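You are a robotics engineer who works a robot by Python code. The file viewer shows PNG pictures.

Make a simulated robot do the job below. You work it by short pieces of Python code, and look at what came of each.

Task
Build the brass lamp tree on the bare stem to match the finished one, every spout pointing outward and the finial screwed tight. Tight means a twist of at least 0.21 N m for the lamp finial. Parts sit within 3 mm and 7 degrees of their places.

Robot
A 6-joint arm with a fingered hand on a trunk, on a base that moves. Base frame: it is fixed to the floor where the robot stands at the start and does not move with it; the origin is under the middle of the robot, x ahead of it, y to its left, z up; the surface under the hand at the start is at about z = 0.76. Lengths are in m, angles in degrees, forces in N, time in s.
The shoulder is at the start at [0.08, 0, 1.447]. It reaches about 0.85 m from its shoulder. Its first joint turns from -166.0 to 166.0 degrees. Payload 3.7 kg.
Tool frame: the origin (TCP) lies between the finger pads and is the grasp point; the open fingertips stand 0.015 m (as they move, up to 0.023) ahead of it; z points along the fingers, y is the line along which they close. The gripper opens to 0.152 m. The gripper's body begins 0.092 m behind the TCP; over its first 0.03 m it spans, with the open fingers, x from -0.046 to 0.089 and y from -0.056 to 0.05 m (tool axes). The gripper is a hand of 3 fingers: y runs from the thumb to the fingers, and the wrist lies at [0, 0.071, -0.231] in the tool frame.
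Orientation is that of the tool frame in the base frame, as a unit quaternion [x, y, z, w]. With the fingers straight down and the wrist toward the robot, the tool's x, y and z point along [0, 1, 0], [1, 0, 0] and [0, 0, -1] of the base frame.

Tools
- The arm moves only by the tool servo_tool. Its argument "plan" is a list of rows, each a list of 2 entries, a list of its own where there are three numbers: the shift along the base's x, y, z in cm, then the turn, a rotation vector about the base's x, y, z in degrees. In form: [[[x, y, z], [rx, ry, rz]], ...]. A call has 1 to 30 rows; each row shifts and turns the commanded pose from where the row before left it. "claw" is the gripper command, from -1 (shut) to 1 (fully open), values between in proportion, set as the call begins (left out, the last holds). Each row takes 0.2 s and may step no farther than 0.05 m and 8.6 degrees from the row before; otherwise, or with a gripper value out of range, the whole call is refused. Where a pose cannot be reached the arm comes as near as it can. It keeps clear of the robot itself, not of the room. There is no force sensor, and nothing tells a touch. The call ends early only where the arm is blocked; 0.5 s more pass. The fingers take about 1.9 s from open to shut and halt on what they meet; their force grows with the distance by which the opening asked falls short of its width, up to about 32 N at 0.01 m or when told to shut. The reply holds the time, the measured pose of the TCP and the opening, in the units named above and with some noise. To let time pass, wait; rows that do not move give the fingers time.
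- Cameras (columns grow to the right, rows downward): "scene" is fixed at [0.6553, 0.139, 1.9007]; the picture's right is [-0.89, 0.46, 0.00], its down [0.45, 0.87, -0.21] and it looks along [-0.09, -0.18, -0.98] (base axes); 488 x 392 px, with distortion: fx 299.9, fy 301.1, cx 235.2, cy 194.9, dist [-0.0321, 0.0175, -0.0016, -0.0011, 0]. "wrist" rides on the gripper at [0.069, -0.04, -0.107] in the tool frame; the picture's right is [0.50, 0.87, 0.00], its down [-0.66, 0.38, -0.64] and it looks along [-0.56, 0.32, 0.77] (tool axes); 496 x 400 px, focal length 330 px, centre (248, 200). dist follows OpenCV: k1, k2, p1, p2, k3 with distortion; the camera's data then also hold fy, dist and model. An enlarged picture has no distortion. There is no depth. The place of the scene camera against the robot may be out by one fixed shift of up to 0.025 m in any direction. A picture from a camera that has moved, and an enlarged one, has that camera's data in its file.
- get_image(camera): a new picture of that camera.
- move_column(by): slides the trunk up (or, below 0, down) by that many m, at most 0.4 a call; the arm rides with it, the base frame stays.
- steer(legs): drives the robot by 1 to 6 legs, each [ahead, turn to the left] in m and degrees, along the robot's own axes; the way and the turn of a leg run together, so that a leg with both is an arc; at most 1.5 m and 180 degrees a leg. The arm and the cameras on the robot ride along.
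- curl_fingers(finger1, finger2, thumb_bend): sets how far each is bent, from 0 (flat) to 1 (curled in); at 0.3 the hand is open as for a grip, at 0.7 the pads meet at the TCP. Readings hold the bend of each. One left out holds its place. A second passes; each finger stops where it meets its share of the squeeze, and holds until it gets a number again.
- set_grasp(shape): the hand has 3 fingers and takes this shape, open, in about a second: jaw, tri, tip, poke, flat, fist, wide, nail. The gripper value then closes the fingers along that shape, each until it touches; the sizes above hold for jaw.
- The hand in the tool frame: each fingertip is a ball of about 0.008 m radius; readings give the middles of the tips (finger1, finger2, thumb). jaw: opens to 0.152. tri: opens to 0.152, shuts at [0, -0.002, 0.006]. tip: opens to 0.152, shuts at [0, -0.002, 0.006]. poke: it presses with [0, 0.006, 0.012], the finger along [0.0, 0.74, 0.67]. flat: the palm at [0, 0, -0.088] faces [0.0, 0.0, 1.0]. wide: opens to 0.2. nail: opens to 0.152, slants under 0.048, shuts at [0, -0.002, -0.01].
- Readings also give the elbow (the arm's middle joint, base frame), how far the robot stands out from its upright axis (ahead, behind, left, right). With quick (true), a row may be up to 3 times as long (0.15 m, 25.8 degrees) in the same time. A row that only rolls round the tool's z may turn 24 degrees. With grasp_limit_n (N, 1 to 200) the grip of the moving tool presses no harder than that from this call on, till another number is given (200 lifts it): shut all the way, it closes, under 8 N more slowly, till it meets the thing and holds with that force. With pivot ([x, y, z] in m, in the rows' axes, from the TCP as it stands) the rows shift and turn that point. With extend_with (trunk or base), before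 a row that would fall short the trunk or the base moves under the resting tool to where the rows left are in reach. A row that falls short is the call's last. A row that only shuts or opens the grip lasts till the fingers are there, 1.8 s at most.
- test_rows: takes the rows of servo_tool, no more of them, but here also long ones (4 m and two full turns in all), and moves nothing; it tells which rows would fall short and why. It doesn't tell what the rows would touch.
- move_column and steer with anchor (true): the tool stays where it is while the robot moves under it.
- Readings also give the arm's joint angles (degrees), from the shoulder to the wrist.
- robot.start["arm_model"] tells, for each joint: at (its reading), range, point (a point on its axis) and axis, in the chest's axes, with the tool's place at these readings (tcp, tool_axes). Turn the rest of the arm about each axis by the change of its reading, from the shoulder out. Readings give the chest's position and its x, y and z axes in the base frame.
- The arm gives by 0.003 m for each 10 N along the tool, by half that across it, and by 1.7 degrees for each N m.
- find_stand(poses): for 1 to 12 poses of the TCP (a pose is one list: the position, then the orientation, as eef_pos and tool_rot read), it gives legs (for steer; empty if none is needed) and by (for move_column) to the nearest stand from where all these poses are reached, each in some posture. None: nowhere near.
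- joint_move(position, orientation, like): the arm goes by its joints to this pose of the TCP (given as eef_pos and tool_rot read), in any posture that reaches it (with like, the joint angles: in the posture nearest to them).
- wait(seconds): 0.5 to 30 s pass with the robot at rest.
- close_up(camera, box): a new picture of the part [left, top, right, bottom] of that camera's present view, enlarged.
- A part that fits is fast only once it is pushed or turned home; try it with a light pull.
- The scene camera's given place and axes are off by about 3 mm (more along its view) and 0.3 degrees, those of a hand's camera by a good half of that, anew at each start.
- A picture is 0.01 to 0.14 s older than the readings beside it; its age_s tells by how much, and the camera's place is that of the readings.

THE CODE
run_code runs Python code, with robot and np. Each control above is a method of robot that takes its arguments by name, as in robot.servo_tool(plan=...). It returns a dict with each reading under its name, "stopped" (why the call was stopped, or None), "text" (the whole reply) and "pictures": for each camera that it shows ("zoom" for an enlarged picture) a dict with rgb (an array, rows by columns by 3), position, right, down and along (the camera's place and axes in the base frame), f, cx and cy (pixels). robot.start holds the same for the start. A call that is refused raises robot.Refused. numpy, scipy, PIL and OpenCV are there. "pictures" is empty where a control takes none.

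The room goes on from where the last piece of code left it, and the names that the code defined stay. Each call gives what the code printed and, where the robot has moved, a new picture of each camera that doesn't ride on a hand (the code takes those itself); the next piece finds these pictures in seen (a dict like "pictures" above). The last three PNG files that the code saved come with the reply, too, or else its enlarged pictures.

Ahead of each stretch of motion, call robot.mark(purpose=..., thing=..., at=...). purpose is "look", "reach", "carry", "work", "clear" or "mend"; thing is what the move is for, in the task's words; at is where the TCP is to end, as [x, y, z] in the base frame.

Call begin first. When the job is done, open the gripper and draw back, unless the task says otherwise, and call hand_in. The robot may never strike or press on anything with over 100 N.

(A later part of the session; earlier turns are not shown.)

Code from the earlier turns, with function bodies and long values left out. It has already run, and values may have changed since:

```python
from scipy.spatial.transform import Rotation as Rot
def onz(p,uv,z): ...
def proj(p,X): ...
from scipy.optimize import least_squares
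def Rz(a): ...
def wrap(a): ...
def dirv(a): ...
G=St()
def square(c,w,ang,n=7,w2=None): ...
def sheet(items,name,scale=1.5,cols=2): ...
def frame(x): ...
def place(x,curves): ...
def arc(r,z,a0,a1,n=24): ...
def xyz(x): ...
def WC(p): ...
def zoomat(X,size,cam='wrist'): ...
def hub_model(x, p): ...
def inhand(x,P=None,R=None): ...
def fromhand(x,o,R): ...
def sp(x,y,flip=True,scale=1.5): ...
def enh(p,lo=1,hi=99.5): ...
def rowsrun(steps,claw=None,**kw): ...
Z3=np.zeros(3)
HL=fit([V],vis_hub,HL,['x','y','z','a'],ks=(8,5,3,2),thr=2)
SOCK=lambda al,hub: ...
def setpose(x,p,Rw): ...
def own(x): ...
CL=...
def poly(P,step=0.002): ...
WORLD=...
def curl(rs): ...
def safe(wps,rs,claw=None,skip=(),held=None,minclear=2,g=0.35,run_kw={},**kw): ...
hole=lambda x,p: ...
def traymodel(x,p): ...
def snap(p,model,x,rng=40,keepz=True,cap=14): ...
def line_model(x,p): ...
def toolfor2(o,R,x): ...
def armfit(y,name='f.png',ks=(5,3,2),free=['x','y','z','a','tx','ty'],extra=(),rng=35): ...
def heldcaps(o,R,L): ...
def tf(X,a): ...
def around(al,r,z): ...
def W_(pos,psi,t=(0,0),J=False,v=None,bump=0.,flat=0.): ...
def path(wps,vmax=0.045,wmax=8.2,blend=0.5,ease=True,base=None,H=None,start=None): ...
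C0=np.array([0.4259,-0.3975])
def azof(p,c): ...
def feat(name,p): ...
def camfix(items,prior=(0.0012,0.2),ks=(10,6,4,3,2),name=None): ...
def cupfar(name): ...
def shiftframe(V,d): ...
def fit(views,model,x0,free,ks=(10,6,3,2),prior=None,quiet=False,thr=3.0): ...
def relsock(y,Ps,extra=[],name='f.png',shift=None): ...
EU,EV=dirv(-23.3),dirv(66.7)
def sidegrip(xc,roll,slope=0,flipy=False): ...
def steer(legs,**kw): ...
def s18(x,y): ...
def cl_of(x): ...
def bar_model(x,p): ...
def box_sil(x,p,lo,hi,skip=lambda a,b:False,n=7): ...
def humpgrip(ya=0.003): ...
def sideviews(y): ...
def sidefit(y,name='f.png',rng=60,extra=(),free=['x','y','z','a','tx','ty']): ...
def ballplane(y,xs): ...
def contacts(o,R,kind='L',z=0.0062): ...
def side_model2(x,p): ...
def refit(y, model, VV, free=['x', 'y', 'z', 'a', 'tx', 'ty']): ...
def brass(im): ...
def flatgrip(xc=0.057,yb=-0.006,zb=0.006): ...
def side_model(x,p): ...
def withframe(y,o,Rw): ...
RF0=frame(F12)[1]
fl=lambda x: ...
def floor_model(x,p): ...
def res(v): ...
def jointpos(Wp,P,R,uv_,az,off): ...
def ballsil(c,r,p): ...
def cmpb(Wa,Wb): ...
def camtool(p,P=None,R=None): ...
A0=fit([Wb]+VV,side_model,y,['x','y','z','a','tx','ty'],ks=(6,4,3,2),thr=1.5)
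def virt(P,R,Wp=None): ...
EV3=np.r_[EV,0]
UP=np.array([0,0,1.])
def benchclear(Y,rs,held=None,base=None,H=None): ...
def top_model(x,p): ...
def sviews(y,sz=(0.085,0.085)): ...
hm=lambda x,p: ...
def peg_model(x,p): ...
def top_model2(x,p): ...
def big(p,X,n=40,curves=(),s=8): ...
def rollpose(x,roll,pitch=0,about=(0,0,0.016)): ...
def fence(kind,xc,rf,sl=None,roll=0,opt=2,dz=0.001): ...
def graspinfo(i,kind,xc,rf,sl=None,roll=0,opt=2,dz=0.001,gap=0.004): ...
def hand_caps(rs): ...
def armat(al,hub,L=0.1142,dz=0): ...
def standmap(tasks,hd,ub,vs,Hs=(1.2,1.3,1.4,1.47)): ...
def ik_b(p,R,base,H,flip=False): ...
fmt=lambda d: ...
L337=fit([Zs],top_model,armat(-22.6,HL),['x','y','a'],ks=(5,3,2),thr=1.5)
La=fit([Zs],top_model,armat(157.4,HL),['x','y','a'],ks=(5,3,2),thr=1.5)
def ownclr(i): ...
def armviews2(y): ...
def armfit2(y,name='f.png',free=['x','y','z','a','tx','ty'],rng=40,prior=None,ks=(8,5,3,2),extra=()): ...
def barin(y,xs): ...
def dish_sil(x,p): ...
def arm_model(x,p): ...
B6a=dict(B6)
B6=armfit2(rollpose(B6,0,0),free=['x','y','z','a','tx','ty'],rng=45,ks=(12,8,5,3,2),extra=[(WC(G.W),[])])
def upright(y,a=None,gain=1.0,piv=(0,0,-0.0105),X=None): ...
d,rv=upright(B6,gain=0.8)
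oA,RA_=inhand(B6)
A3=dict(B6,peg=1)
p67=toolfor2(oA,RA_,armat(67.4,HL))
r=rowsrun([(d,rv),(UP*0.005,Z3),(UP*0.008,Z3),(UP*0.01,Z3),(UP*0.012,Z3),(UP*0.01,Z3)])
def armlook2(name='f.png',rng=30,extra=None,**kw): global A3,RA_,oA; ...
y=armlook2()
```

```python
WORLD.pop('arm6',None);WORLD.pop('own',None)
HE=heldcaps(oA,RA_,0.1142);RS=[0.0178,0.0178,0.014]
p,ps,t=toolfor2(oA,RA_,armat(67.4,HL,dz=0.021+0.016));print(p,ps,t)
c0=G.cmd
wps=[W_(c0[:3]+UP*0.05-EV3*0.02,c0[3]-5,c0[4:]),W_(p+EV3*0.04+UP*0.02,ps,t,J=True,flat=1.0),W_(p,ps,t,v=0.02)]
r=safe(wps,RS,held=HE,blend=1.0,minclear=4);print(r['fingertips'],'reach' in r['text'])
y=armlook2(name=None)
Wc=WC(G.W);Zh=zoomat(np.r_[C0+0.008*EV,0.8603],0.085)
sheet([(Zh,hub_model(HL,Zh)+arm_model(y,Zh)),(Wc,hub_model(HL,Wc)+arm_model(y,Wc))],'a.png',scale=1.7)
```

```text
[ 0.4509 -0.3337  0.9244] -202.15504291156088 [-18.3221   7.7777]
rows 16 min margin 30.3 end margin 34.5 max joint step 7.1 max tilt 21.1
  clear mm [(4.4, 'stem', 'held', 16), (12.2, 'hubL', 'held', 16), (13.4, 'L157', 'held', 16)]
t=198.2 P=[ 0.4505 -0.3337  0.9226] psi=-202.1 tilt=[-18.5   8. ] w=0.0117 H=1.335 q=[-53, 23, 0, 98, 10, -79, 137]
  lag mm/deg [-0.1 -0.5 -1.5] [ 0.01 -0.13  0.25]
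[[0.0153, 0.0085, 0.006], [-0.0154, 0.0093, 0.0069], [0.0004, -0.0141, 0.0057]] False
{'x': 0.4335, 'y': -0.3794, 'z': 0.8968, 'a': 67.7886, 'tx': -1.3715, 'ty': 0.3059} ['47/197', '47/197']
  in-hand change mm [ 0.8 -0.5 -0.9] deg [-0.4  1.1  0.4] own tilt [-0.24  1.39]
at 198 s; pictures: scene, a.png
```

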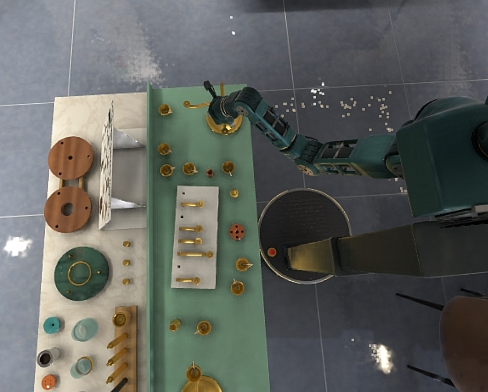

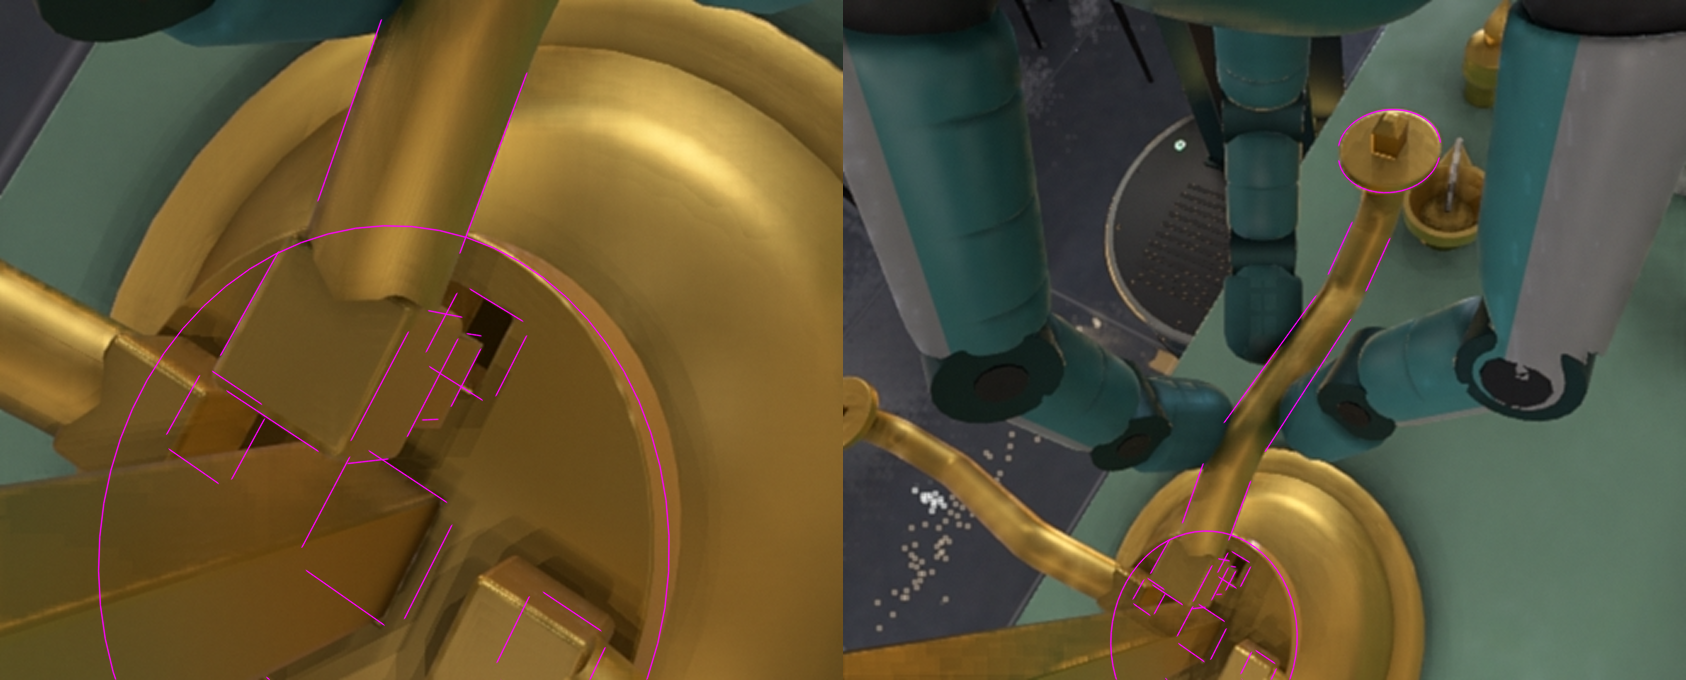

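```python
def arm_solids(x,peg=True,m=0.0004):
    o,R=frame(x);c=CL['L' if x['L']>0.1 else 'S'];P=o+np.c_[c[:,0],0*c[:,0],c[:,1]]@R.T
    S=[('c',P[i],P[i+1],0.006+m) for i in range(len(P)-1)]+[('b',o,R,np.array([-.006-m,-.006-m,0]),np.array([.006+m,.006+m,0.016+m]))]
    if peg: S.append(('b',o,R,np.array([-.004-m,-.004-m,-0.0205]),np.array([.004+m,.004+m,0])))
    S.append(('c',o+R@[x['L'],0,0.030],o+R@[x['L'],0,0.0301],0.0132));return S
def stem_solid(m=0.0008,z0=0.8603): return [('b',np.r_[C0,0],Rz(-22.6),np.array([-.006-m,-.006-m,z0]),np.array([.006+m,.006+m,1.016]))]
def hidden(X,cam,S):
    D=cam-X;Ln=np.linalg.norm(D,axis=1);D=D/Ln[:,None];X=X+D*0.0012;h=np.zeros(len(X),bool)
    for s in S:
        if s[0]=='b':
            o=(X-s[1])@s[2];d=D@s[2];d=np.where(np.abs(d)<1e-9,1e-9,d);t1=(s[3]-o)/d;t2=(s[4]-o)/d
            tn=np.minimum(t1,t2).max(1);tf=np.maximum(t1,t2).min(1);h|=(tf>np.maximum(tn,0))&(tn<Ln)
        else:
            Q=s[1]+(s[2]-s[1])*np.linspace(0,1,max(2,int(np.linalg.norm(s[2]-s[1])/0.002)))[:,None]
            V=Q[None]-X[:,None];tt=np.clip((V*D[:,None]).sum(2),0,Ln[:,None]);h|=(np.linalg.norm(V-tt[...,None]*D[:,None],axis=2).min(1)<s[3])
    return h
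def visible(model,S,nmin=3):
    def m(x,p):
        cs=model(x,p);cv=model(dict(x,**x['vis']),p) if 'vis' in x else cs;out=[]
        key=(id(p),tuple(np.round(np.concatenate(cv).sum(0),9)))
        if key not in m.cache: m.cache[key]=[~hidden(c,np.array(p['position']),S) for c in cv]
        for c,k in zip(cs,m.cache[key]):
            e=np.flatnonzero(np.diff(np.r_[0,k,0]));out+=[c[a:b] for a,b in zip(e[::2],e[1::2]) if b-a>=nmin]
        return out
    m.cache={};return m
def hubtop(x,p):
    cs=[arc(x['R'],0,0,358,120)]
    for k in x.get('ks',range(4)): cs+=square((*(x['rs']*dirv(90*k)),0),x['ws'],0,9)
    return place(x,cs)
def hand_solids(rs): return [('c',G.P+G.R@a,G.P+G.R@b,r+0.001) for nm,a,b,r in hand_caps(rs) if nm[:2] in('f1','f2','th')]
Zp=zoomat(frame(y)[0]+[0,0,-0.02],0.035)
y=fit([Zp]+armviews2(y),arm_model,y,['x','y','z','a','tx','ty'],ks=(5,3,2),thr=1.2);print(own(y));oA,RA_=inhand(y);A3=y
hm_=visible(hubtop,arm_solids(y)+stem_solid()+arm_solids(La,False)+arm_solids(L337,False))
Hh=snap(Zh,hm_,dict(HL,ks=[1]),rng=14);Hh=fit([Zh,Zp],hm_,Hh,['x','y'],ks=(6,4,3,2),thr=1.2);Hz=fit([Zh,Zp],hm_,Hh,['x','y','z','a'],ks=(4,3,2),thr=1.2)
tip=lambda y: frame(y)[0]+frame(y)[1]@[0,0,-0.021]
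print('tip-socket mm',(tip(y)-SOCK(67.4,Hh))*1e3,(tip(y)-SOCK(Hz['a']+90,Hz))*1e3)
sheet([(Zh,hm_(Hh,Zh)+arm_model(y,Zh)),(Zp,hm_(Hh,Zp)+arm_model(y,Zp)),enh(Zp) if isinstance(enh(Zp),dict) else dict(Zp,rgb=enh(Zp))],'a.png',scale=1.7)
```

```text
{'x': 0.4334, 'y': -0.3794, 'z': 0.8963, 'a': 67.5992, 'tx': -1.1003, 'ty': 0.1455} ['29/197', '46/197', '46/197']
[-0.28  1.07]
{'x': 0.4239, 'y': -0.3968} ['37/84', '24/84']
{'x': 0.4237, 'y': -0.3968, 'z': 0.8591, 'a': -22.8009} ['43/82', '32/82']
tip-socket mm [ 1.5621 -1.6521 15.0393] [ 1.7788 -1.6986 16.2546]
at 198 s; pictures: a.png
```

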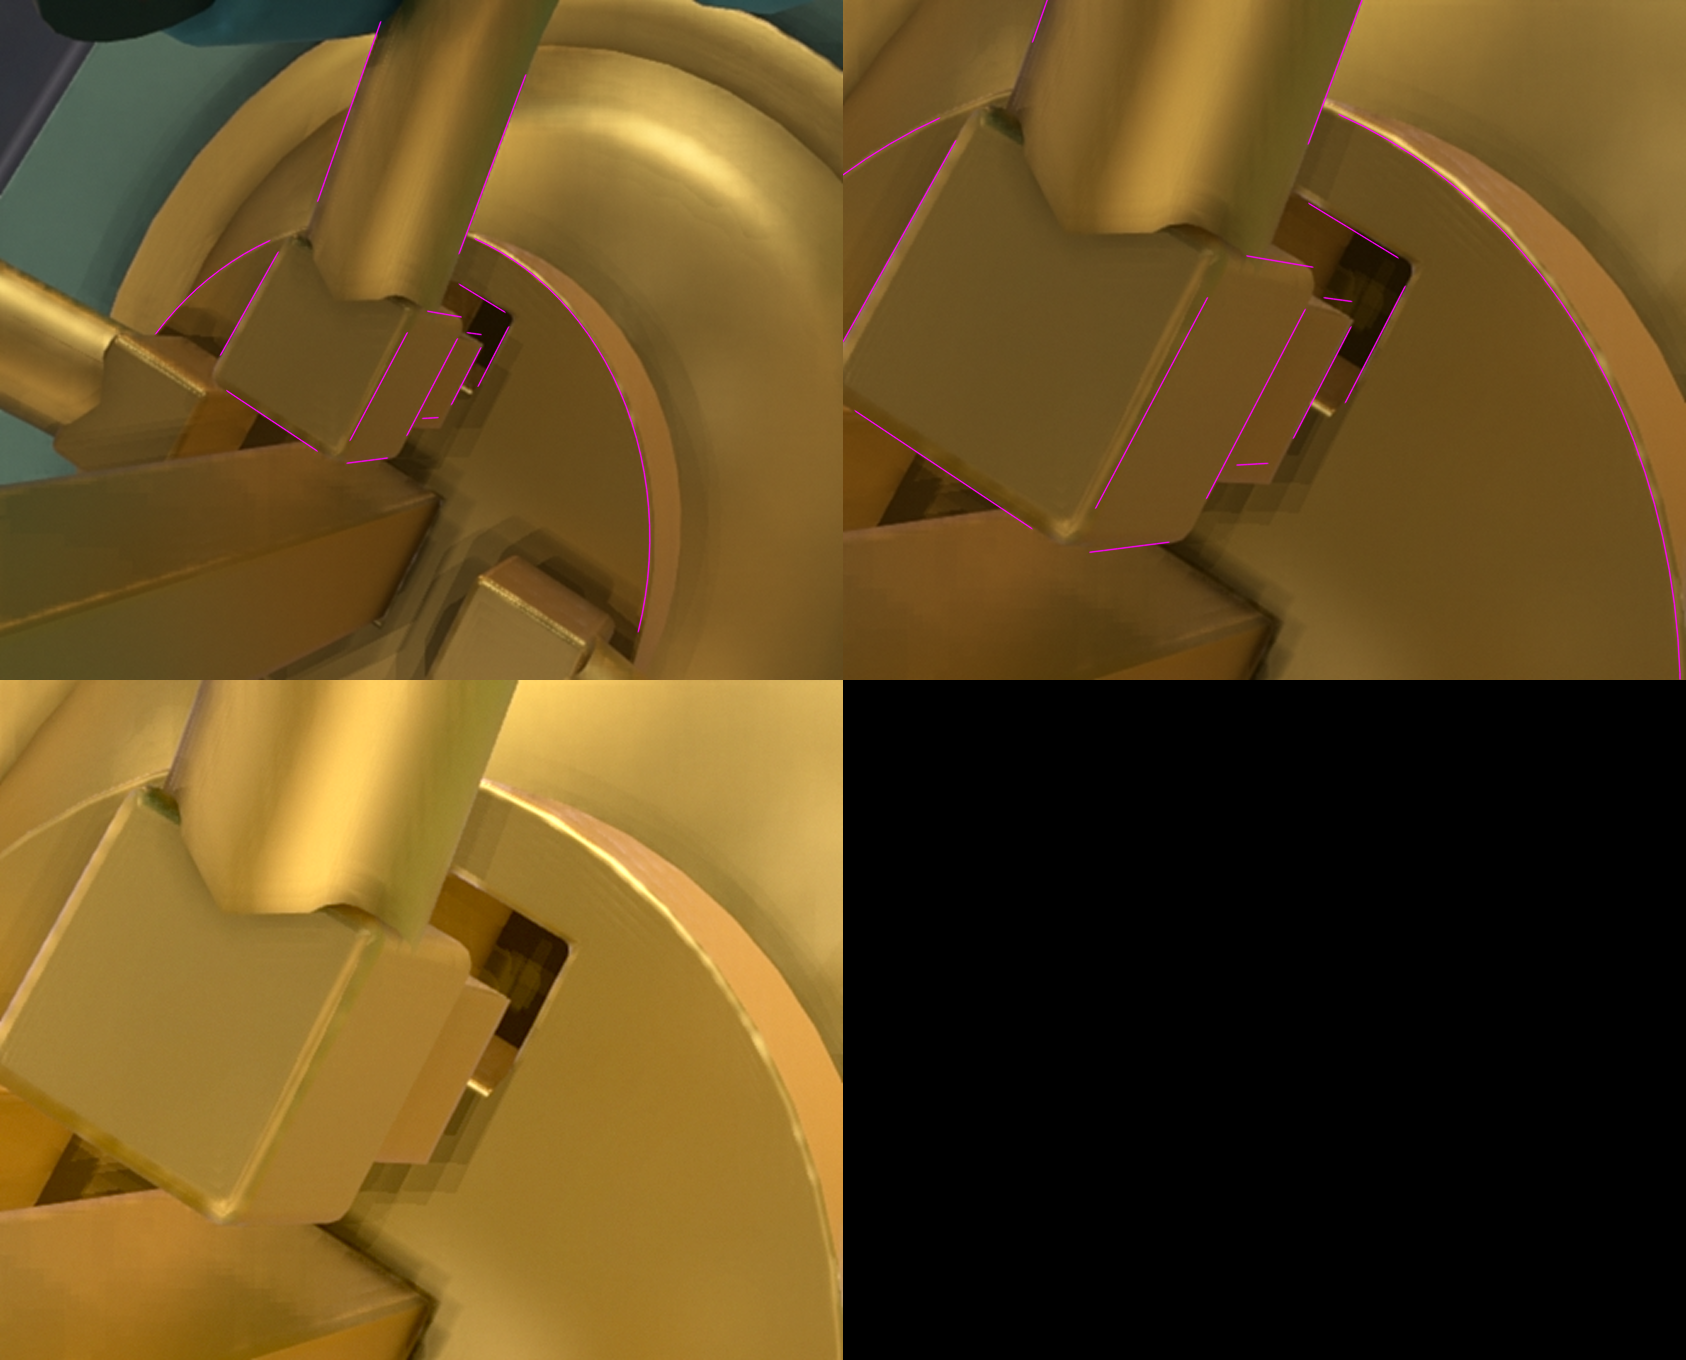

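```python
VV=armviews2(y)
for pit in (2.5,3.5):
    y2=rollpose(y,own(y)[0],pit);y2=fit([Zp]+VV,arm_model,y2,['x','y','z','a'],ks=(12,8,5,3,2),thr=1.2)
    y3=fit([Zp]+VV,arm_model,y2,['x','y','z','a','tx','ty'],ks=(3,2),thr=1.2);print(own(y3),(tip(y2)-SOCK(Hz['a']+90,Hz))*1e3,(tip(y3)-SOCK(Hz['a']+90,Hz))*1e3,barin(y2,[0.046]))
sheet([(Zp,arm_model(y2,Zp)),(VV[1],arm_model(y2,VV[1]))],'a.png',scale=1.7)
```

```text
{'x': 0.4337, 'y': -0.3795, 'z': 0.8979, 'a': 67.9219} ['26/197', '37/197', '47/197']
{'x': 0.4336, 'y': -0.3795, 'z': 0.8973, 'a': 67.8882, 'tx': -1.9358, 'ty': 0.654} ['29/197', '44/197', '50/197']
[-0.12  2.04] [ 1.8839 -2.3765 17.8602] [ 1.7931 -2.1759 17.2051] [[-0.001  -0.0016  0.0089]]
{'x': 0.434, 'y': -0.3794, 'z': 0.8992, 'a': 68.2293} ['22/197', '39/197', '39/197']
{'x': 0.4338, 'y': -0.3793, 'z': 0.898, 'a': 68.0387, 'tx': -2.5706, 'ty': 0.7533} ['29/197', '44/197', '44/197']
[-0.26  2.67] [ 2.0901 -2.5323 19.1601] [ 1.9626 -2.1976 17.9327] [[-0.0014 -0.0016  0.0083]]
at 198 s; pictures: a.png
```

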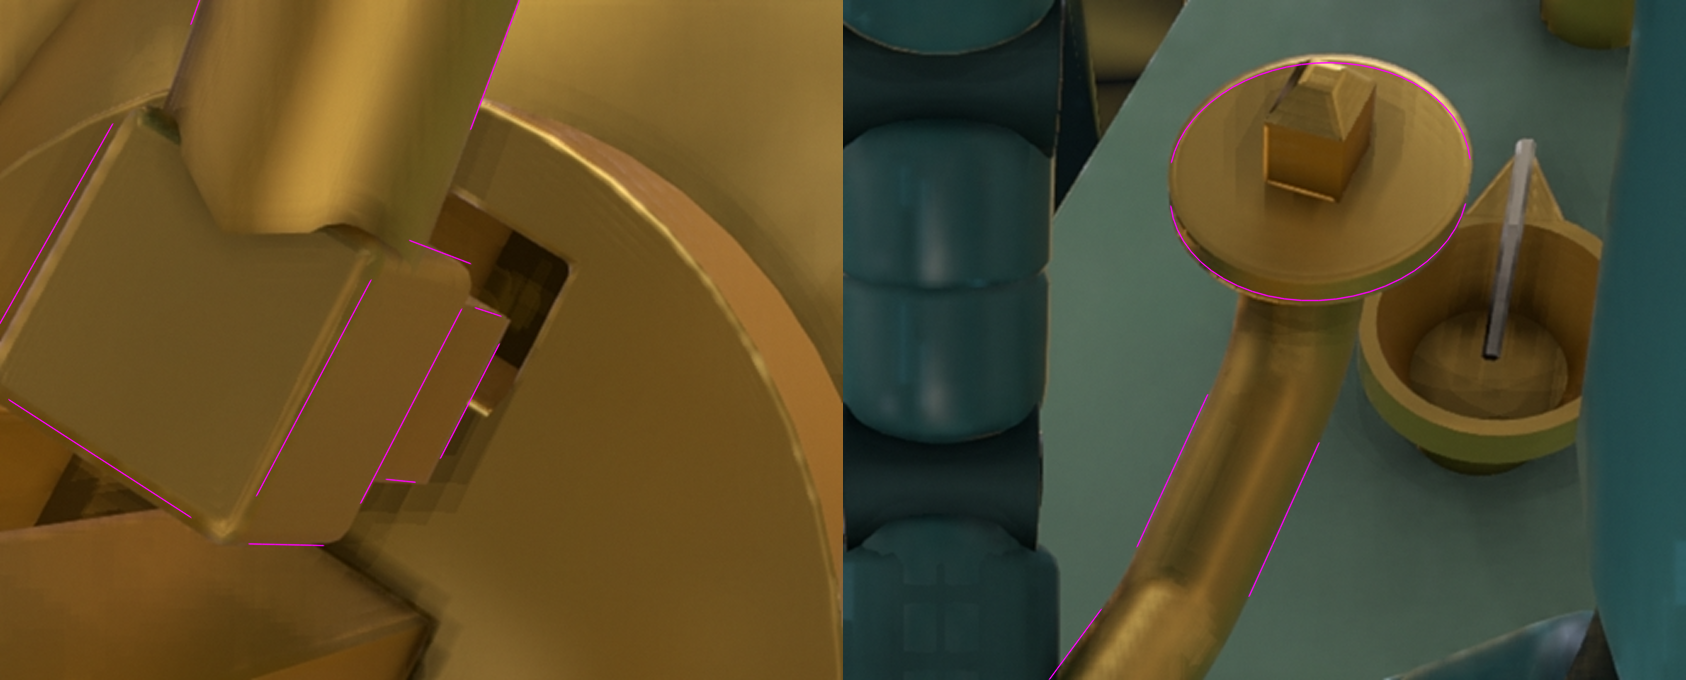

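```python
A3=y3;oA,RA_=inhand(A3)
def over(y,S,a,gap,gain=1.0): return upright(y,a=a,gain=gain,piv=(0,0,-0.021),X=np.array(S)+UP*gap)
d,rv=over(A3,SOCK(Hz['a']+90,Hz)-[0,-0.0001,0],67.4,0.0045);print(d,rv)
r=rowsrun([(d*[0.55,0.55,0.35],rv*0.55),(d*[0.45,0.45,0.45],rv*0.45),(d*[0,0,0.2],Z3)]);print(r['fingertips'])
def socklook(al,hub,others,k,name='a.png',refit=True):
    """held arm and hub in the same wrist pictures"""
    global A3,oA,RA_
    y=fromhand(A3,oA,RA_);Zp=zoomat(frame(y)[0]+[0,0,-0.02],0.035);Zh=zoomat(np.r_[C0+0.008*dirv(al),hub['z']],0.085);VV=armviews2(y)
    if refit:
        Zp['wt']=1.5;y=fit([Zp]+VV,arm_model,y,['x','y','z','a','tx','ty'],ks=(4,3,2),thr=1.2,prior={'tx':0.7,'ty':0.7,'z':0.001});o2,Rn=inhand(y)
        print('  in-hand change mm',((o2-oA)*1e3).round(1),'deg',Rot.from_matrix(RA_.T@Rn).as_rotvec(degrees=True).round(1),'own',own(y));A3=y;oA,RA_=o2,Rn
    m=visible(hubtop,arm_solids(y)+stem_solid(z0=hub['z'])+sum([arm_solids(o_,False) for o_ in others],[]))
    Hh=snap(Zh,m,dict(hub,ks=k),rng=16);Hh=fit([Zh,Zp],m,Hh,['x','y'],ks=(6,4,3,2),thr=1.2);Hz=fit([Zh,Zp],m,Hh,['x','y','z'],ks=(4,3,2),thr=1.2,prior={'z':0.002})
    e=tip(y)-SOCK(al,Hz);print('  tip-socket mm: out %.1f left %.1f up %.1f'%(e[:2]@dirv(al)*1e3,e[:2]@dirv(al+90)*1e3,e[2]*1e3),'yaw',round(wrap(y['a']-al),1))
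    sheet([(Zh,m(Hz,Zh)+arm_model(y,Zh)),(Zp,m(Hz,Zp)+arm_model(y,Zp)),dict(Zp,rgb=enh(Zp)) if not isinstance(enh(Zp),dict) else enh(Zp)],name,scale=1.15,cols=3)
    return Hz
Hz=socklook(67.4,dict(HL,z=Hz['z']),[La,L337],[1])
```

```text
[-0.0021  0.     -0.0112] [ 2.5664 -0.7677 -0.6386]
t=199.1 P=[ 0.4496 -0.3342  0.9128] psi=-202.6 tilt=[-15.9   7.1] w=0.0117 H=1.335 q=[-51, 24, 0, 96, 12, -78, 138]
  cmd [   0.4487   -0.3339    0.9127 -202.7332  -15.7223    7.2776] lag mm [ 0.3 -0.5  0.4]
[[0.0153, 0.0085, 0.006], [-0.0154, 0.0093, 0.0069], [0.0004, -0.0141, 0.0057]]
{'x': 0.4328, 'y': -0.3785, 'z': 0.885, 'a': 67.4508, 'tx': 0.4157, 'ty': -0.428} ['33/197', '40/197', '48/197']
  in-hand change mm [-0.2  0.1  0.8] deg [ 0.1 -0.4 -0.1] own [-0.24 -0.55]
{'x': 0.4247, 'y': -0.3967} ['35/80', '29/80']
{'x': 0.4246, 'y': -0.3967, 'z': 0.8588} ['36/80', '30/80']
  tip-socket mm: out -0.2 left -0.7 up 5.2 yaw 0.1
at 199 s; pictures: scene, a.png
```

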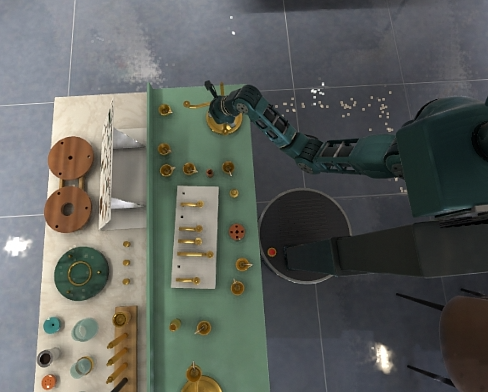

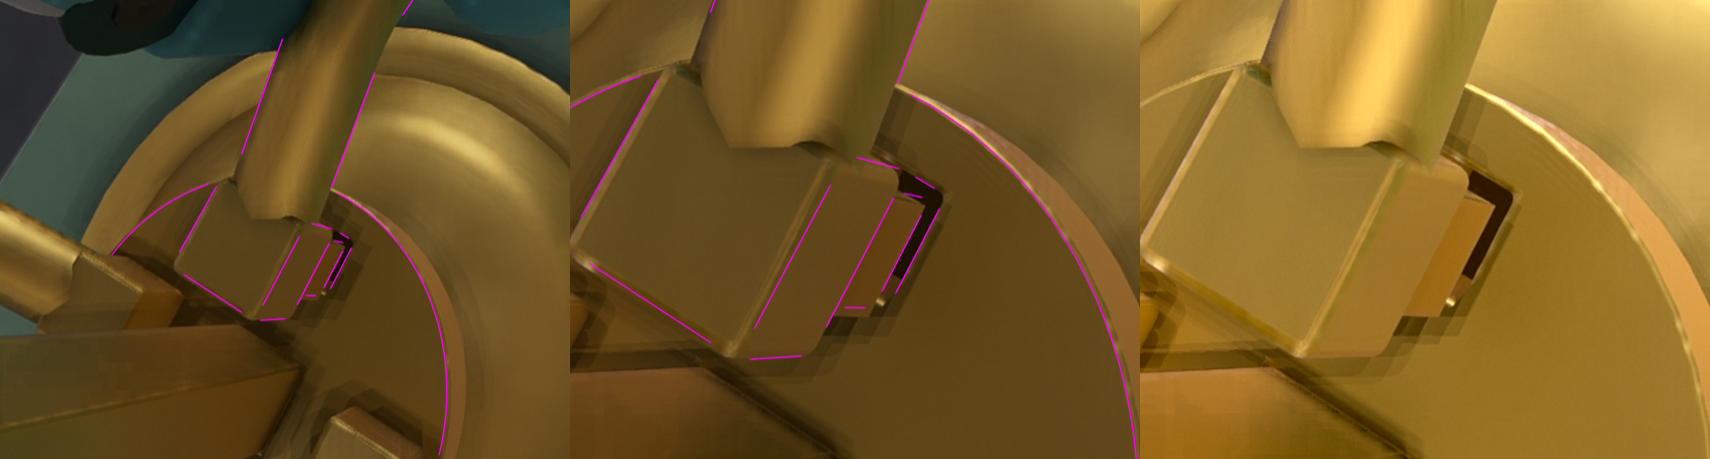

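```python
robot.mark(purpose='work',thing='long arm',at=[float(x) for x in G.cmd[:3]-[0,0,0.026]])
lat=lambda al,o_,l_: np.r_[dirv(al)*o_+dirv(al+90)*l_,0]*1e-3
r=rowsrun([(lat(67.4,0.5,0.6)-UP*0.002,Z3),(-UP*0.003,Z3),(-UP*0.003,Z3)]);print(r['fingertips'])
Hz=socklook(67.4,dict(HL,z=Hz['z']),[La,L337],[1])
```

```text
t=200.0 P=[ 0.4498 -0.3334  0.905 ] psi=-202.7 tilt=[-16.   7.] w=0.0117 H=1.335 q=[-52, 23, 0, 95, 12, -77, 138]
  cmd [   0.4484   -0.3332    0.9047 -202.7332  -15.7223    7.2776] lag mm [1.6 0.1 0.6]
[[0.0153, 0.0085, 0.006], [-0.0154, 0.0093, 0.0069], [0.0004, -0.0141, 0.0057]]
{'x': 0.4329, 'y': -0.3777, 'z': 0.8776, 'a': 67.2101, 'tx': 0.2606, 'ty': 0.1781} ['20/197', '23/197', '53/197']
  in-hand change mm [ 0.   0.1 -0.2] deg [ 0.6  0.3 -0.2] own [ 0.27 -0.17]
{'x': 0.4239, 'y': -0.3974} ['27/68', '18/68']
{'x': 0.4238, 'y': -0.3973, 'z': 0.8584} ['30/68', '18/68']
  tip-socket mm: out 1.4 left -0.8 up -1.7 yaw -0.2
at 200 s; pictures: scene, a.png
```

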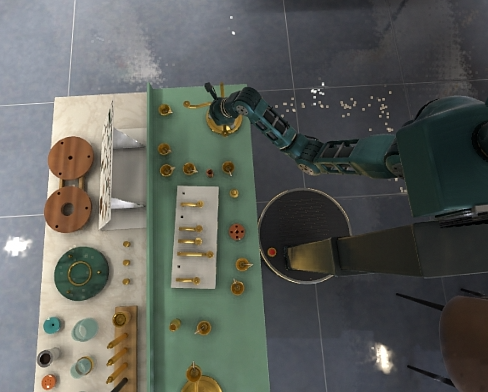

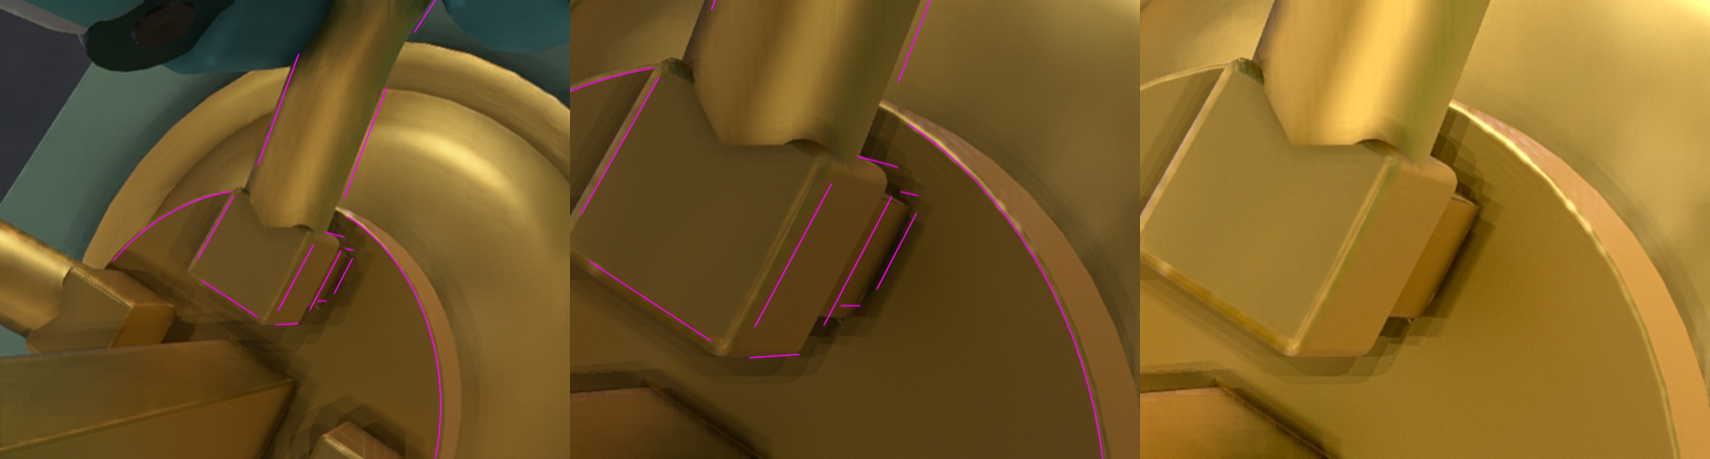

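```python
Wb=WC(G.W)
r=rowsrun([(lat(67.4,-0.3,0.5)-UP*0.002,Z3),(-UP*0.004,Z3),(-UP*0.004,Z3)]);print(r['fingertips'])
y=armlook2(name=None,rng=20)
Hz=socklook(67.4,dict(HL,z=Hz['z']),[La,L337],[1],refit=False)
```

```text
t=201.5 P=[ 0.4484 -0.3326  0.895 ] psi=-202.7 tilt=[-16.    7.2] w=0.0117 H=1.335 q=[-52, 22, 0, 94, 12, -75, 137]
  cmd [   0.4478   -0.3332    0.8947 -202.7332  -15.7223    7.2776] lag mm [1.7 0.6 0.4]
[[0.0153, 0.0085, 0.006], [-0.0154, 0.0093, 0.0069], [0.0004, -0.0141, 0.0057]]
{'x': 0.4305, 'y': -0.3772, 'z': 0.8668, 'a': 66.7476, 'tx': 1.0085, 'ty': 0.336} ['37/197', '52/197']
  in-hand change mm [0.3 0.7 0.9] deg [ 0.3 -0.7 -0.4] own tilt [ 0.71 -0.79]
{'x': 0.4227, 'y': -0.3967} ['25/67', '15/67']
{'x': 0.4227, 'y': -0.3967, 'z': 0.8584} ['27/67', '16/67']
  tip-socket mm: out 1.0 left 0.5 up -12.6 yaw -0.7
at 202 s; pictures: scene, a.png
```

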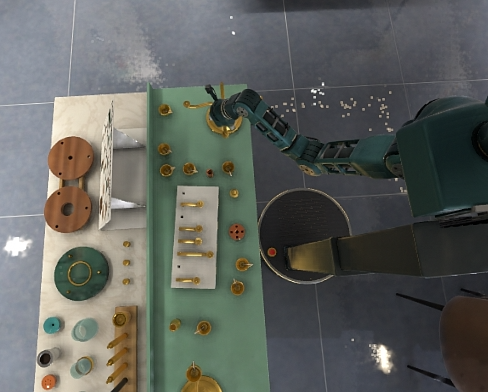

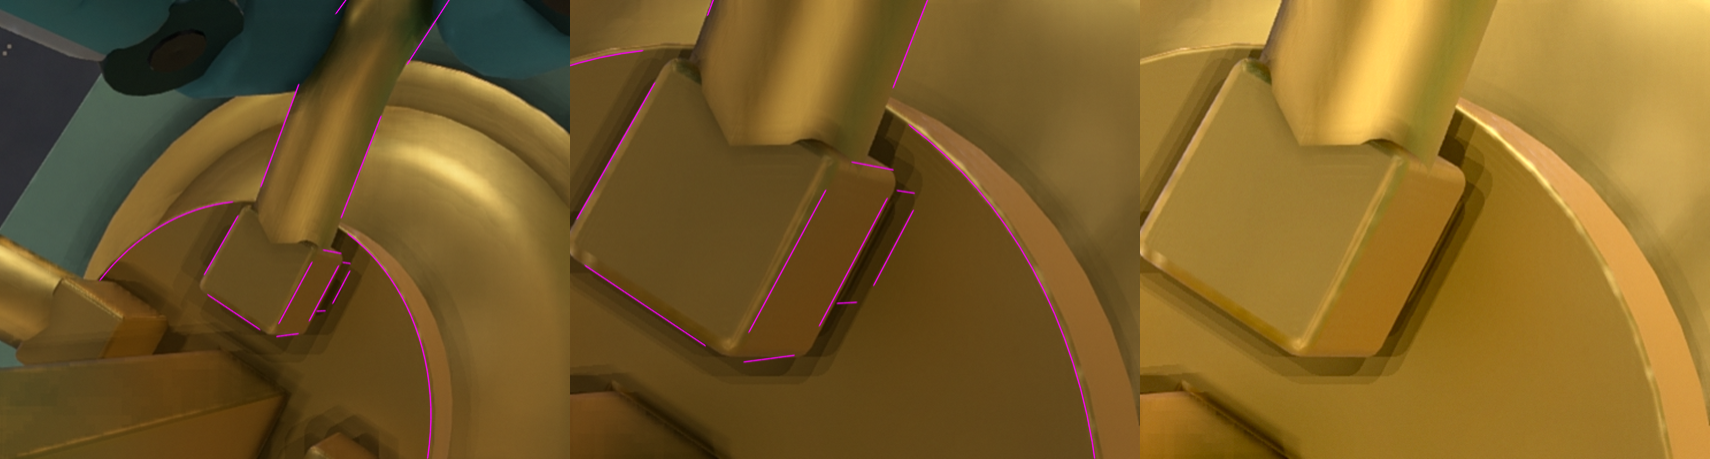

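```python
Wb=WC(G.W)
r=rowsrun([(-UP*0.004,Z3),(-UP*0.0035,Z3),(-UP*0.002,Z3)]);print(r['fingertips'])
A3['peg']=0
y=armlook2(name=None,rng=20);print(barin(y,[0.033,0.046,0.059]))
Hz=socklook(67.4,dict(HL,z=Hz['z']),[La,L337],[1],refit=False)
```

```text
t=202.6 P=[ 0.4514 -0.3324  0.8864] psi=-202.6 tilt=[-15.5   7.2] w=0.0096 H=1.335 q=[-52, 22, 0, 92, 12, -74, 137]
  cmd [   0.4478   -0.3332    0.8852 -202.7332  -15.7223    7.2776] lag mm [3.3 0.5 1. ]
[[0.0125, 0.0078, 0.008], [-0.0124, 0.0086, 0.0055], [0.0001, -0.0135, 0.0082]]
{'x': 0.4329, 'y': -0.3786, 'z': 0.8672, 'a': 66.7114, 'tx': -4.3116, 'ty': 2.2251} ['31/182', '18/182']
  in-hand change mm [ 4.6  0.1 -8.4] deg [-0.7  6.1 -0.2] own tilt [0.34 4.84]
[[ 0.0144 -0.0012  0.0043]
 [ 0.0008 -0.0013  0.0056]
 [-0.0128 -0.0015  0.007 ]]
{'x': 0.4244, 'y': -0.3969} ['20/70', '16/70']
{'x': 0.4247, 'y': -0.397, 'z': 0.8594} ['19/69', '13/69']
  tip-socket mm: out -1.9 left -0.3 up -13.2 yaw -0.7
at 203 s; pictures: scene, a.png
```

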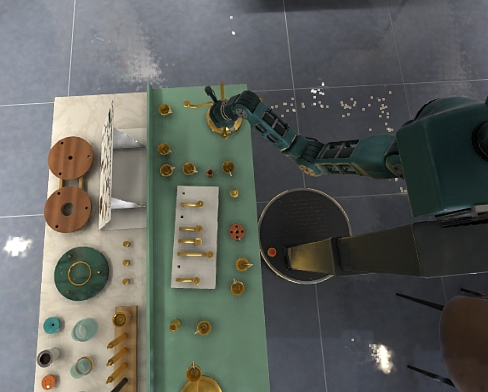

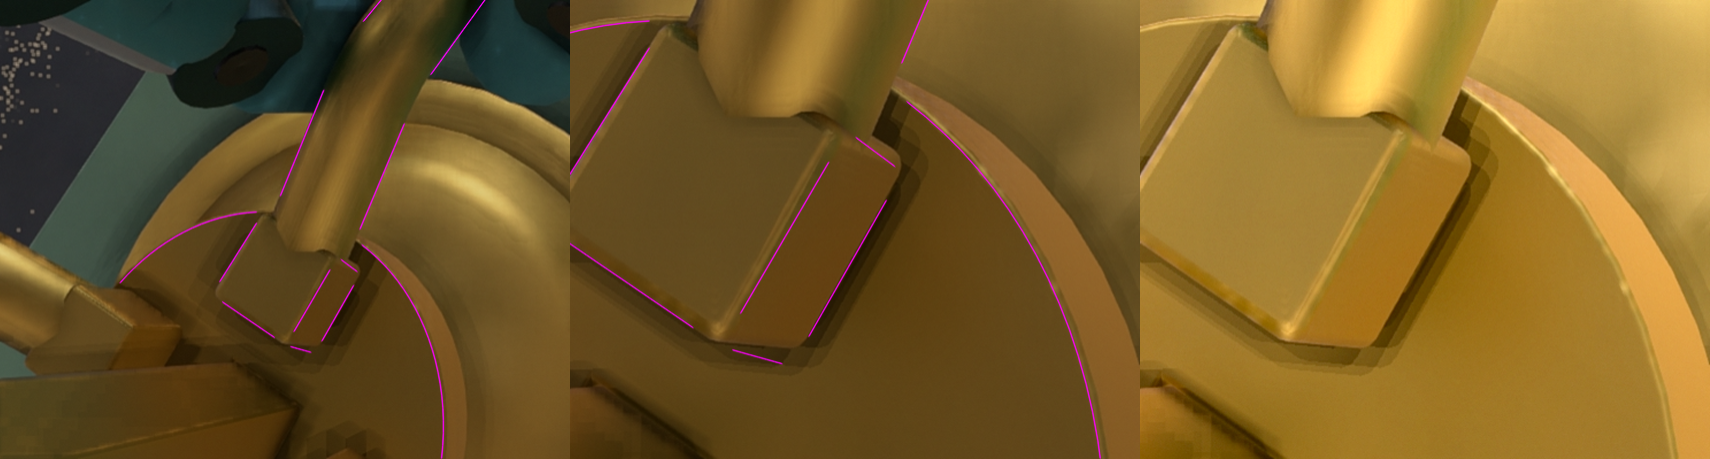

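```python
ax=np.r_[dirv(67.4+90),0];c=np.r_[SOCK(67.4,HL)[:2],0.853]+np.r_[dirv(67.4)*0.022,0]
def about(c,rv,P=None):
    P=G.cmd[:3] if P is None else P;return Rot.from_rotvec(rv,degrees=True).apply(P-c)+c-P
rv=-ax*9;d=about(c,rv);print(d)
# keep the grip point on its vertical line
gp=G.P+G.R@[0,-0.0015,0.006];dg=about(c,rv,gp);d[:2]-=dg[:2]+dirv(67.4)*0.002;print(d,dg)
r=rowsrun([(d/2,rv/2),(d/2,rv/2),(-UP*0.003,Z3),(-UP*0.003,Z3),(-UP*0.002,Z3)]);print(r['fingertips'])
y=armfit2(dict(armat(67.4,Hz,dz=0.003),peg=0,td=0.0021),name=None,rng=50,prior={'tx':2,'ty':2});print(own(y),barin(y,[0.033,0.046,0.059]));A3=y;oA,RA_=inhand(y)
Hz=socklook(67.4,dict(HL,z=Hz['z']),[La,L337],[1],refit=False)
```

```text
[-0.0021 -0.0049  0.0036]
[-0.001  -0.0025  0.0036] [-0.0018 -0.0043  0.0037]
t=204.0 P=[ 0.448  -0.3329  0.884 ] psi=-202.5 tilt=[-7.6  3.7] w=0.0099 H=1.335 q=[-48, 26, 0, 86, 20, -78, 137]
  cmd [   0.4468   -0.3358    0.8808 -202.6802   -7.4168    3.8118] lag mm [1.7 2.5 2.1]
[[0.0141, 0.0073, 0.0056], [-0.0145, 0.008, 0.0061], [-0.0002, -0.012, 0.0066]]
{'x': 0.4313, 'y': -0.3752, 'z': 0.8627, 'a': 66.9614, 'tx': 0.54, 'ty': -0.2756} ['18/182', '7/182']
[-0.04 -0.6 ] [[ 0.0128 -0.001   0.0005]
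 [-0.0007 -0.0012  0.0027]
 [-0.0142 -0.0013  0.0048]]
{'x': 0.4234, 'y': -0.3958} ['13/73', '13/73']
{'x': 0.4236, 'y': -0.396, 'z': 0.8604} ['18/74', '15/74']
  tip-socket mm: out 2.1 left 1.0 up -18.7 yaw -0.4
at 204 s; pictures: scene, a.png
```

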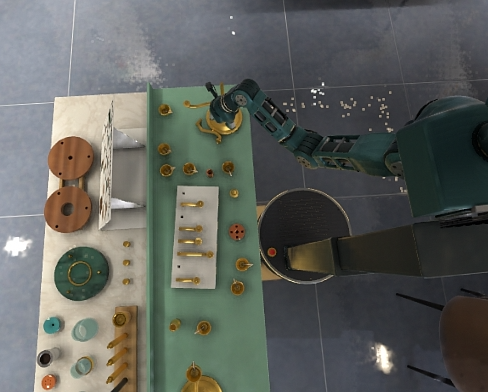

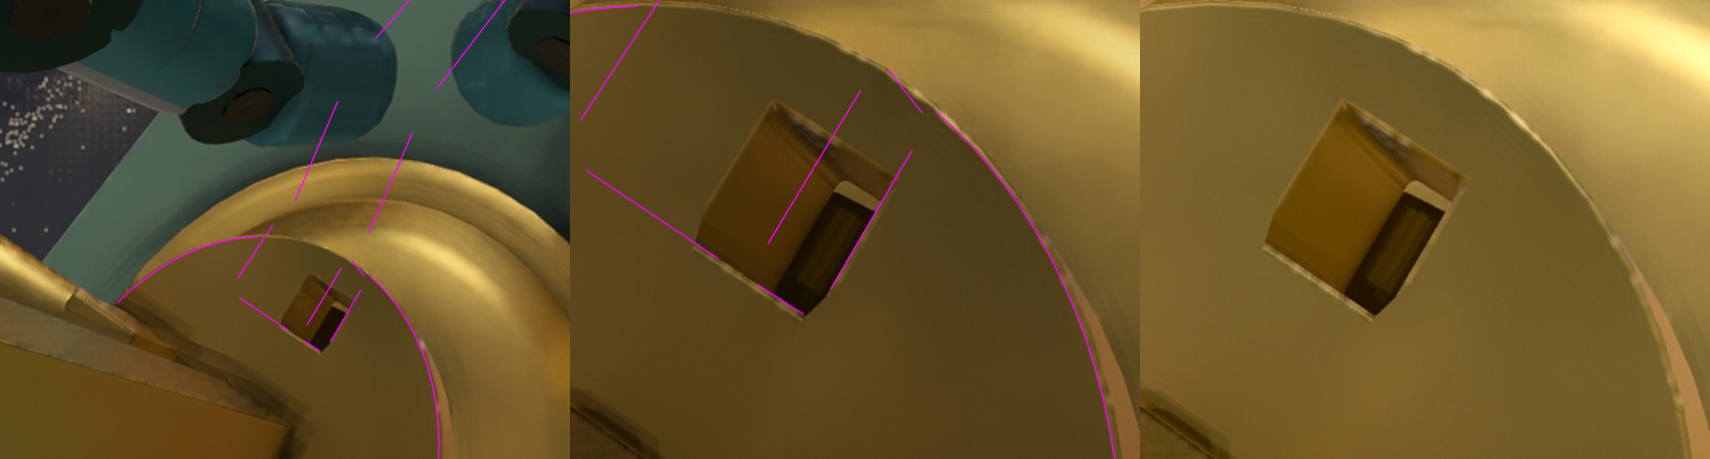

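```python
Zs=zoomat(np.r_[C0+0.04*EU+0.03*EV,0.80],0.3,'scene');Wc=WC(G.W)
sheet([(Zs,top_model(L337,Zs)+top_model(La,Zs)),Wc],'a.png',scale=1.8)
```

```text
at 204 s; pictures: a.png
```

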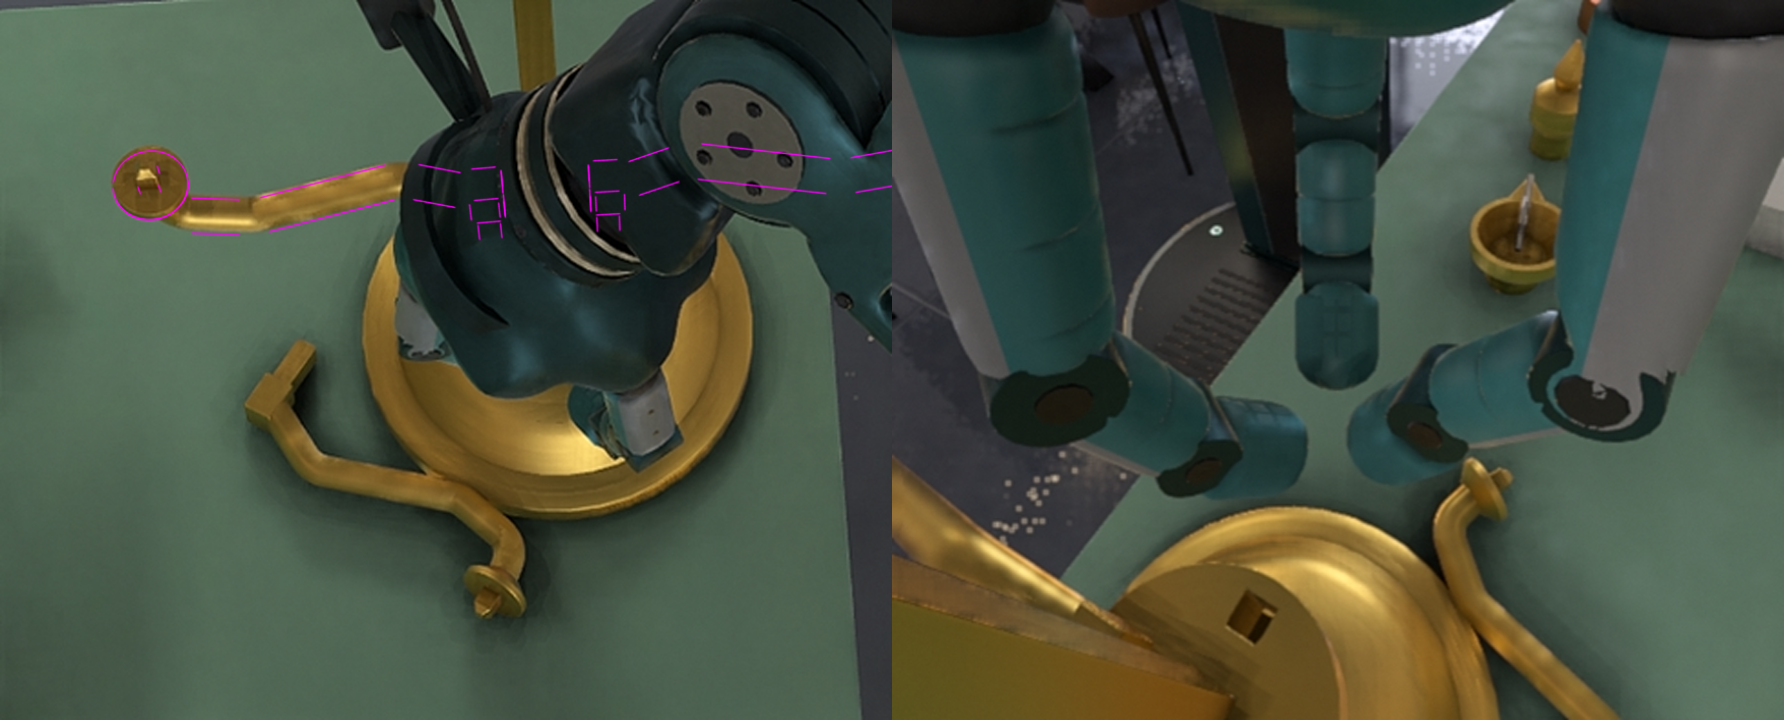

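```python
obs=[(Zs,[0,0,0.008],sp(268,402,False,1.8),1),(Zs,[0,0,-0.020],sp(306,349,False,1.8),1),(Zs,[0.0284,0,0.0237],sp(316,471,False,1.8),1),(Zs,[0.0825,0,0.0061],sp(463,499,False,1.8),1),(Zs,[0.1142,0,0.034],sp(493,595,False,1.8),1),(Zs,[0.1142,0,0.043],sp(484,608,False,1.8),1)]
xd=onz(Zs,sp(463,499,False,1.8),0.77)-onz(Zs,sp(268,402,False,1.8),0.77);az=np.degrees(np.arctan2(xd[1],xd[0]));print(az)
RT0=np.diag([1,-1,1.])@RF0@np.diag([1,-1,1.])      # mirror image of the floor pose
RT0=np.diag([1,-1,1.])@RF0@np.diag([1,-1,1.]);RT0=np.diag([1,1,1.])@RT0
a0_=np.degrees(np.arctan2(RT0[1,0],RT0[0,0]));RT0=Rz(-a0_)@RT0;print(RT0.round(3),np.linalg.det(RT0))
flt=lambda x: dict(setpose(A0,np.array([x['x'],x['y'],x['z']]),Rz(x['a'])@RT0),peg=1)
def table_model(x,p):
    y=flt(x)
    if 'vis' in x: y['vis']=flt(x['vis'])
    return side_model(y,p)
o0=onz(Zs,sp(280,385,False,1.8),0.766)
def res(v): 
    o,R=frame(flt(dict(x=v[0],y=v[1],z=0.766,a=v[2])));return np.concatenate([proj(Zs,o+R@X)[0]-q for _,X,q,w in obs])
s=least_squares(res,[o0[0],o0[1],az],x_scale=[1e-3,1e-3,1]);print(s.x,s.fun.round(1))
Z2=zoomat(np.r_[o0[:2]+0.06*dirv(az),0.77],0.2,'scene')
xt=fit([Z2],table_model,dict(x=s.x[0],y=s.x[1],z=0.766,a=s.x[2]),['x','y','a'],ks=(5,3,2),thr=1.5);T6=flt(xt)
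T6f=fit([Z2,Wc],side_model,T6,['x','y','z','a','tx','ty'],ks=(5,3,2),thr=1.5);print(frame(T6f)[1].round(3))
base_ring=[arc(0.07,0.76,0,360,90)+[*C0,0],arc(0.07,0.766,0,360,90)+[*C0,0]]
sheet([(Z2,side_model(T6,Z2)+base_ring),(Wc,side_model(T6,Wc)+base_ring)],'a.png',scale=1.8)
c=poly(CL['L'],0.0005);o,R=frame(T6)
for s_ in (0,0.0284,0.04,0.05,0.057,0.07,0.0825): P_=o+R@[s_,0,np.interp(s_,*c.T)];print(s_,P_.round(4),round(np.linalg.norm(P_[:2]-C0),4))
```

```text
125.59113706739437
[[ 0.999 -0.038 -0.003]
 [ 0.     0.074 -0.997]
 [ 0.038  0.997  0.074]] 0.9999999999999996
[  0.5312  -0.4222 124.2376] [ 1.2  1.6  1.1 -0.6 -1.7 -0.5 -1.7 -1.3  1.4 -1.3 -0.3  2.1]
{'x': 0.5308, 'y': -0.4229, 'a': 123.4261} ['149/186']
{'x': 0.5307, 'y': -0.4234, 'z': 0.7649, 'a': 125.5069, 'tx': -47.5482, 'ty': 71.9582} ['138/186', '47/186']
[[-0.553 -0.035  0.833]
 [ 0.832 -0.066  0.55 ]
 [ 0.036  0.997  0.065]]
0 [ 0.5396 -0.4171  0.7668] 0.1154
0.0284 [ 0.5348 -0.3863  0.7688] 0.1095
0.04 [ 0.5254 -0.3787  0.769 ] 0.1012
0.05 [ 0.5172 -0.3721  0.7691] 0.0947
0.057 [ 0.5114 -0.3675  0.7692] 0.0906
0.07 [ 0.5007 -0.359   0.7694] 0.0841
0.0825 [ 0.4905 -0.3508  0.7696] 0.0797
at 204 s; pictures: a.png
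```

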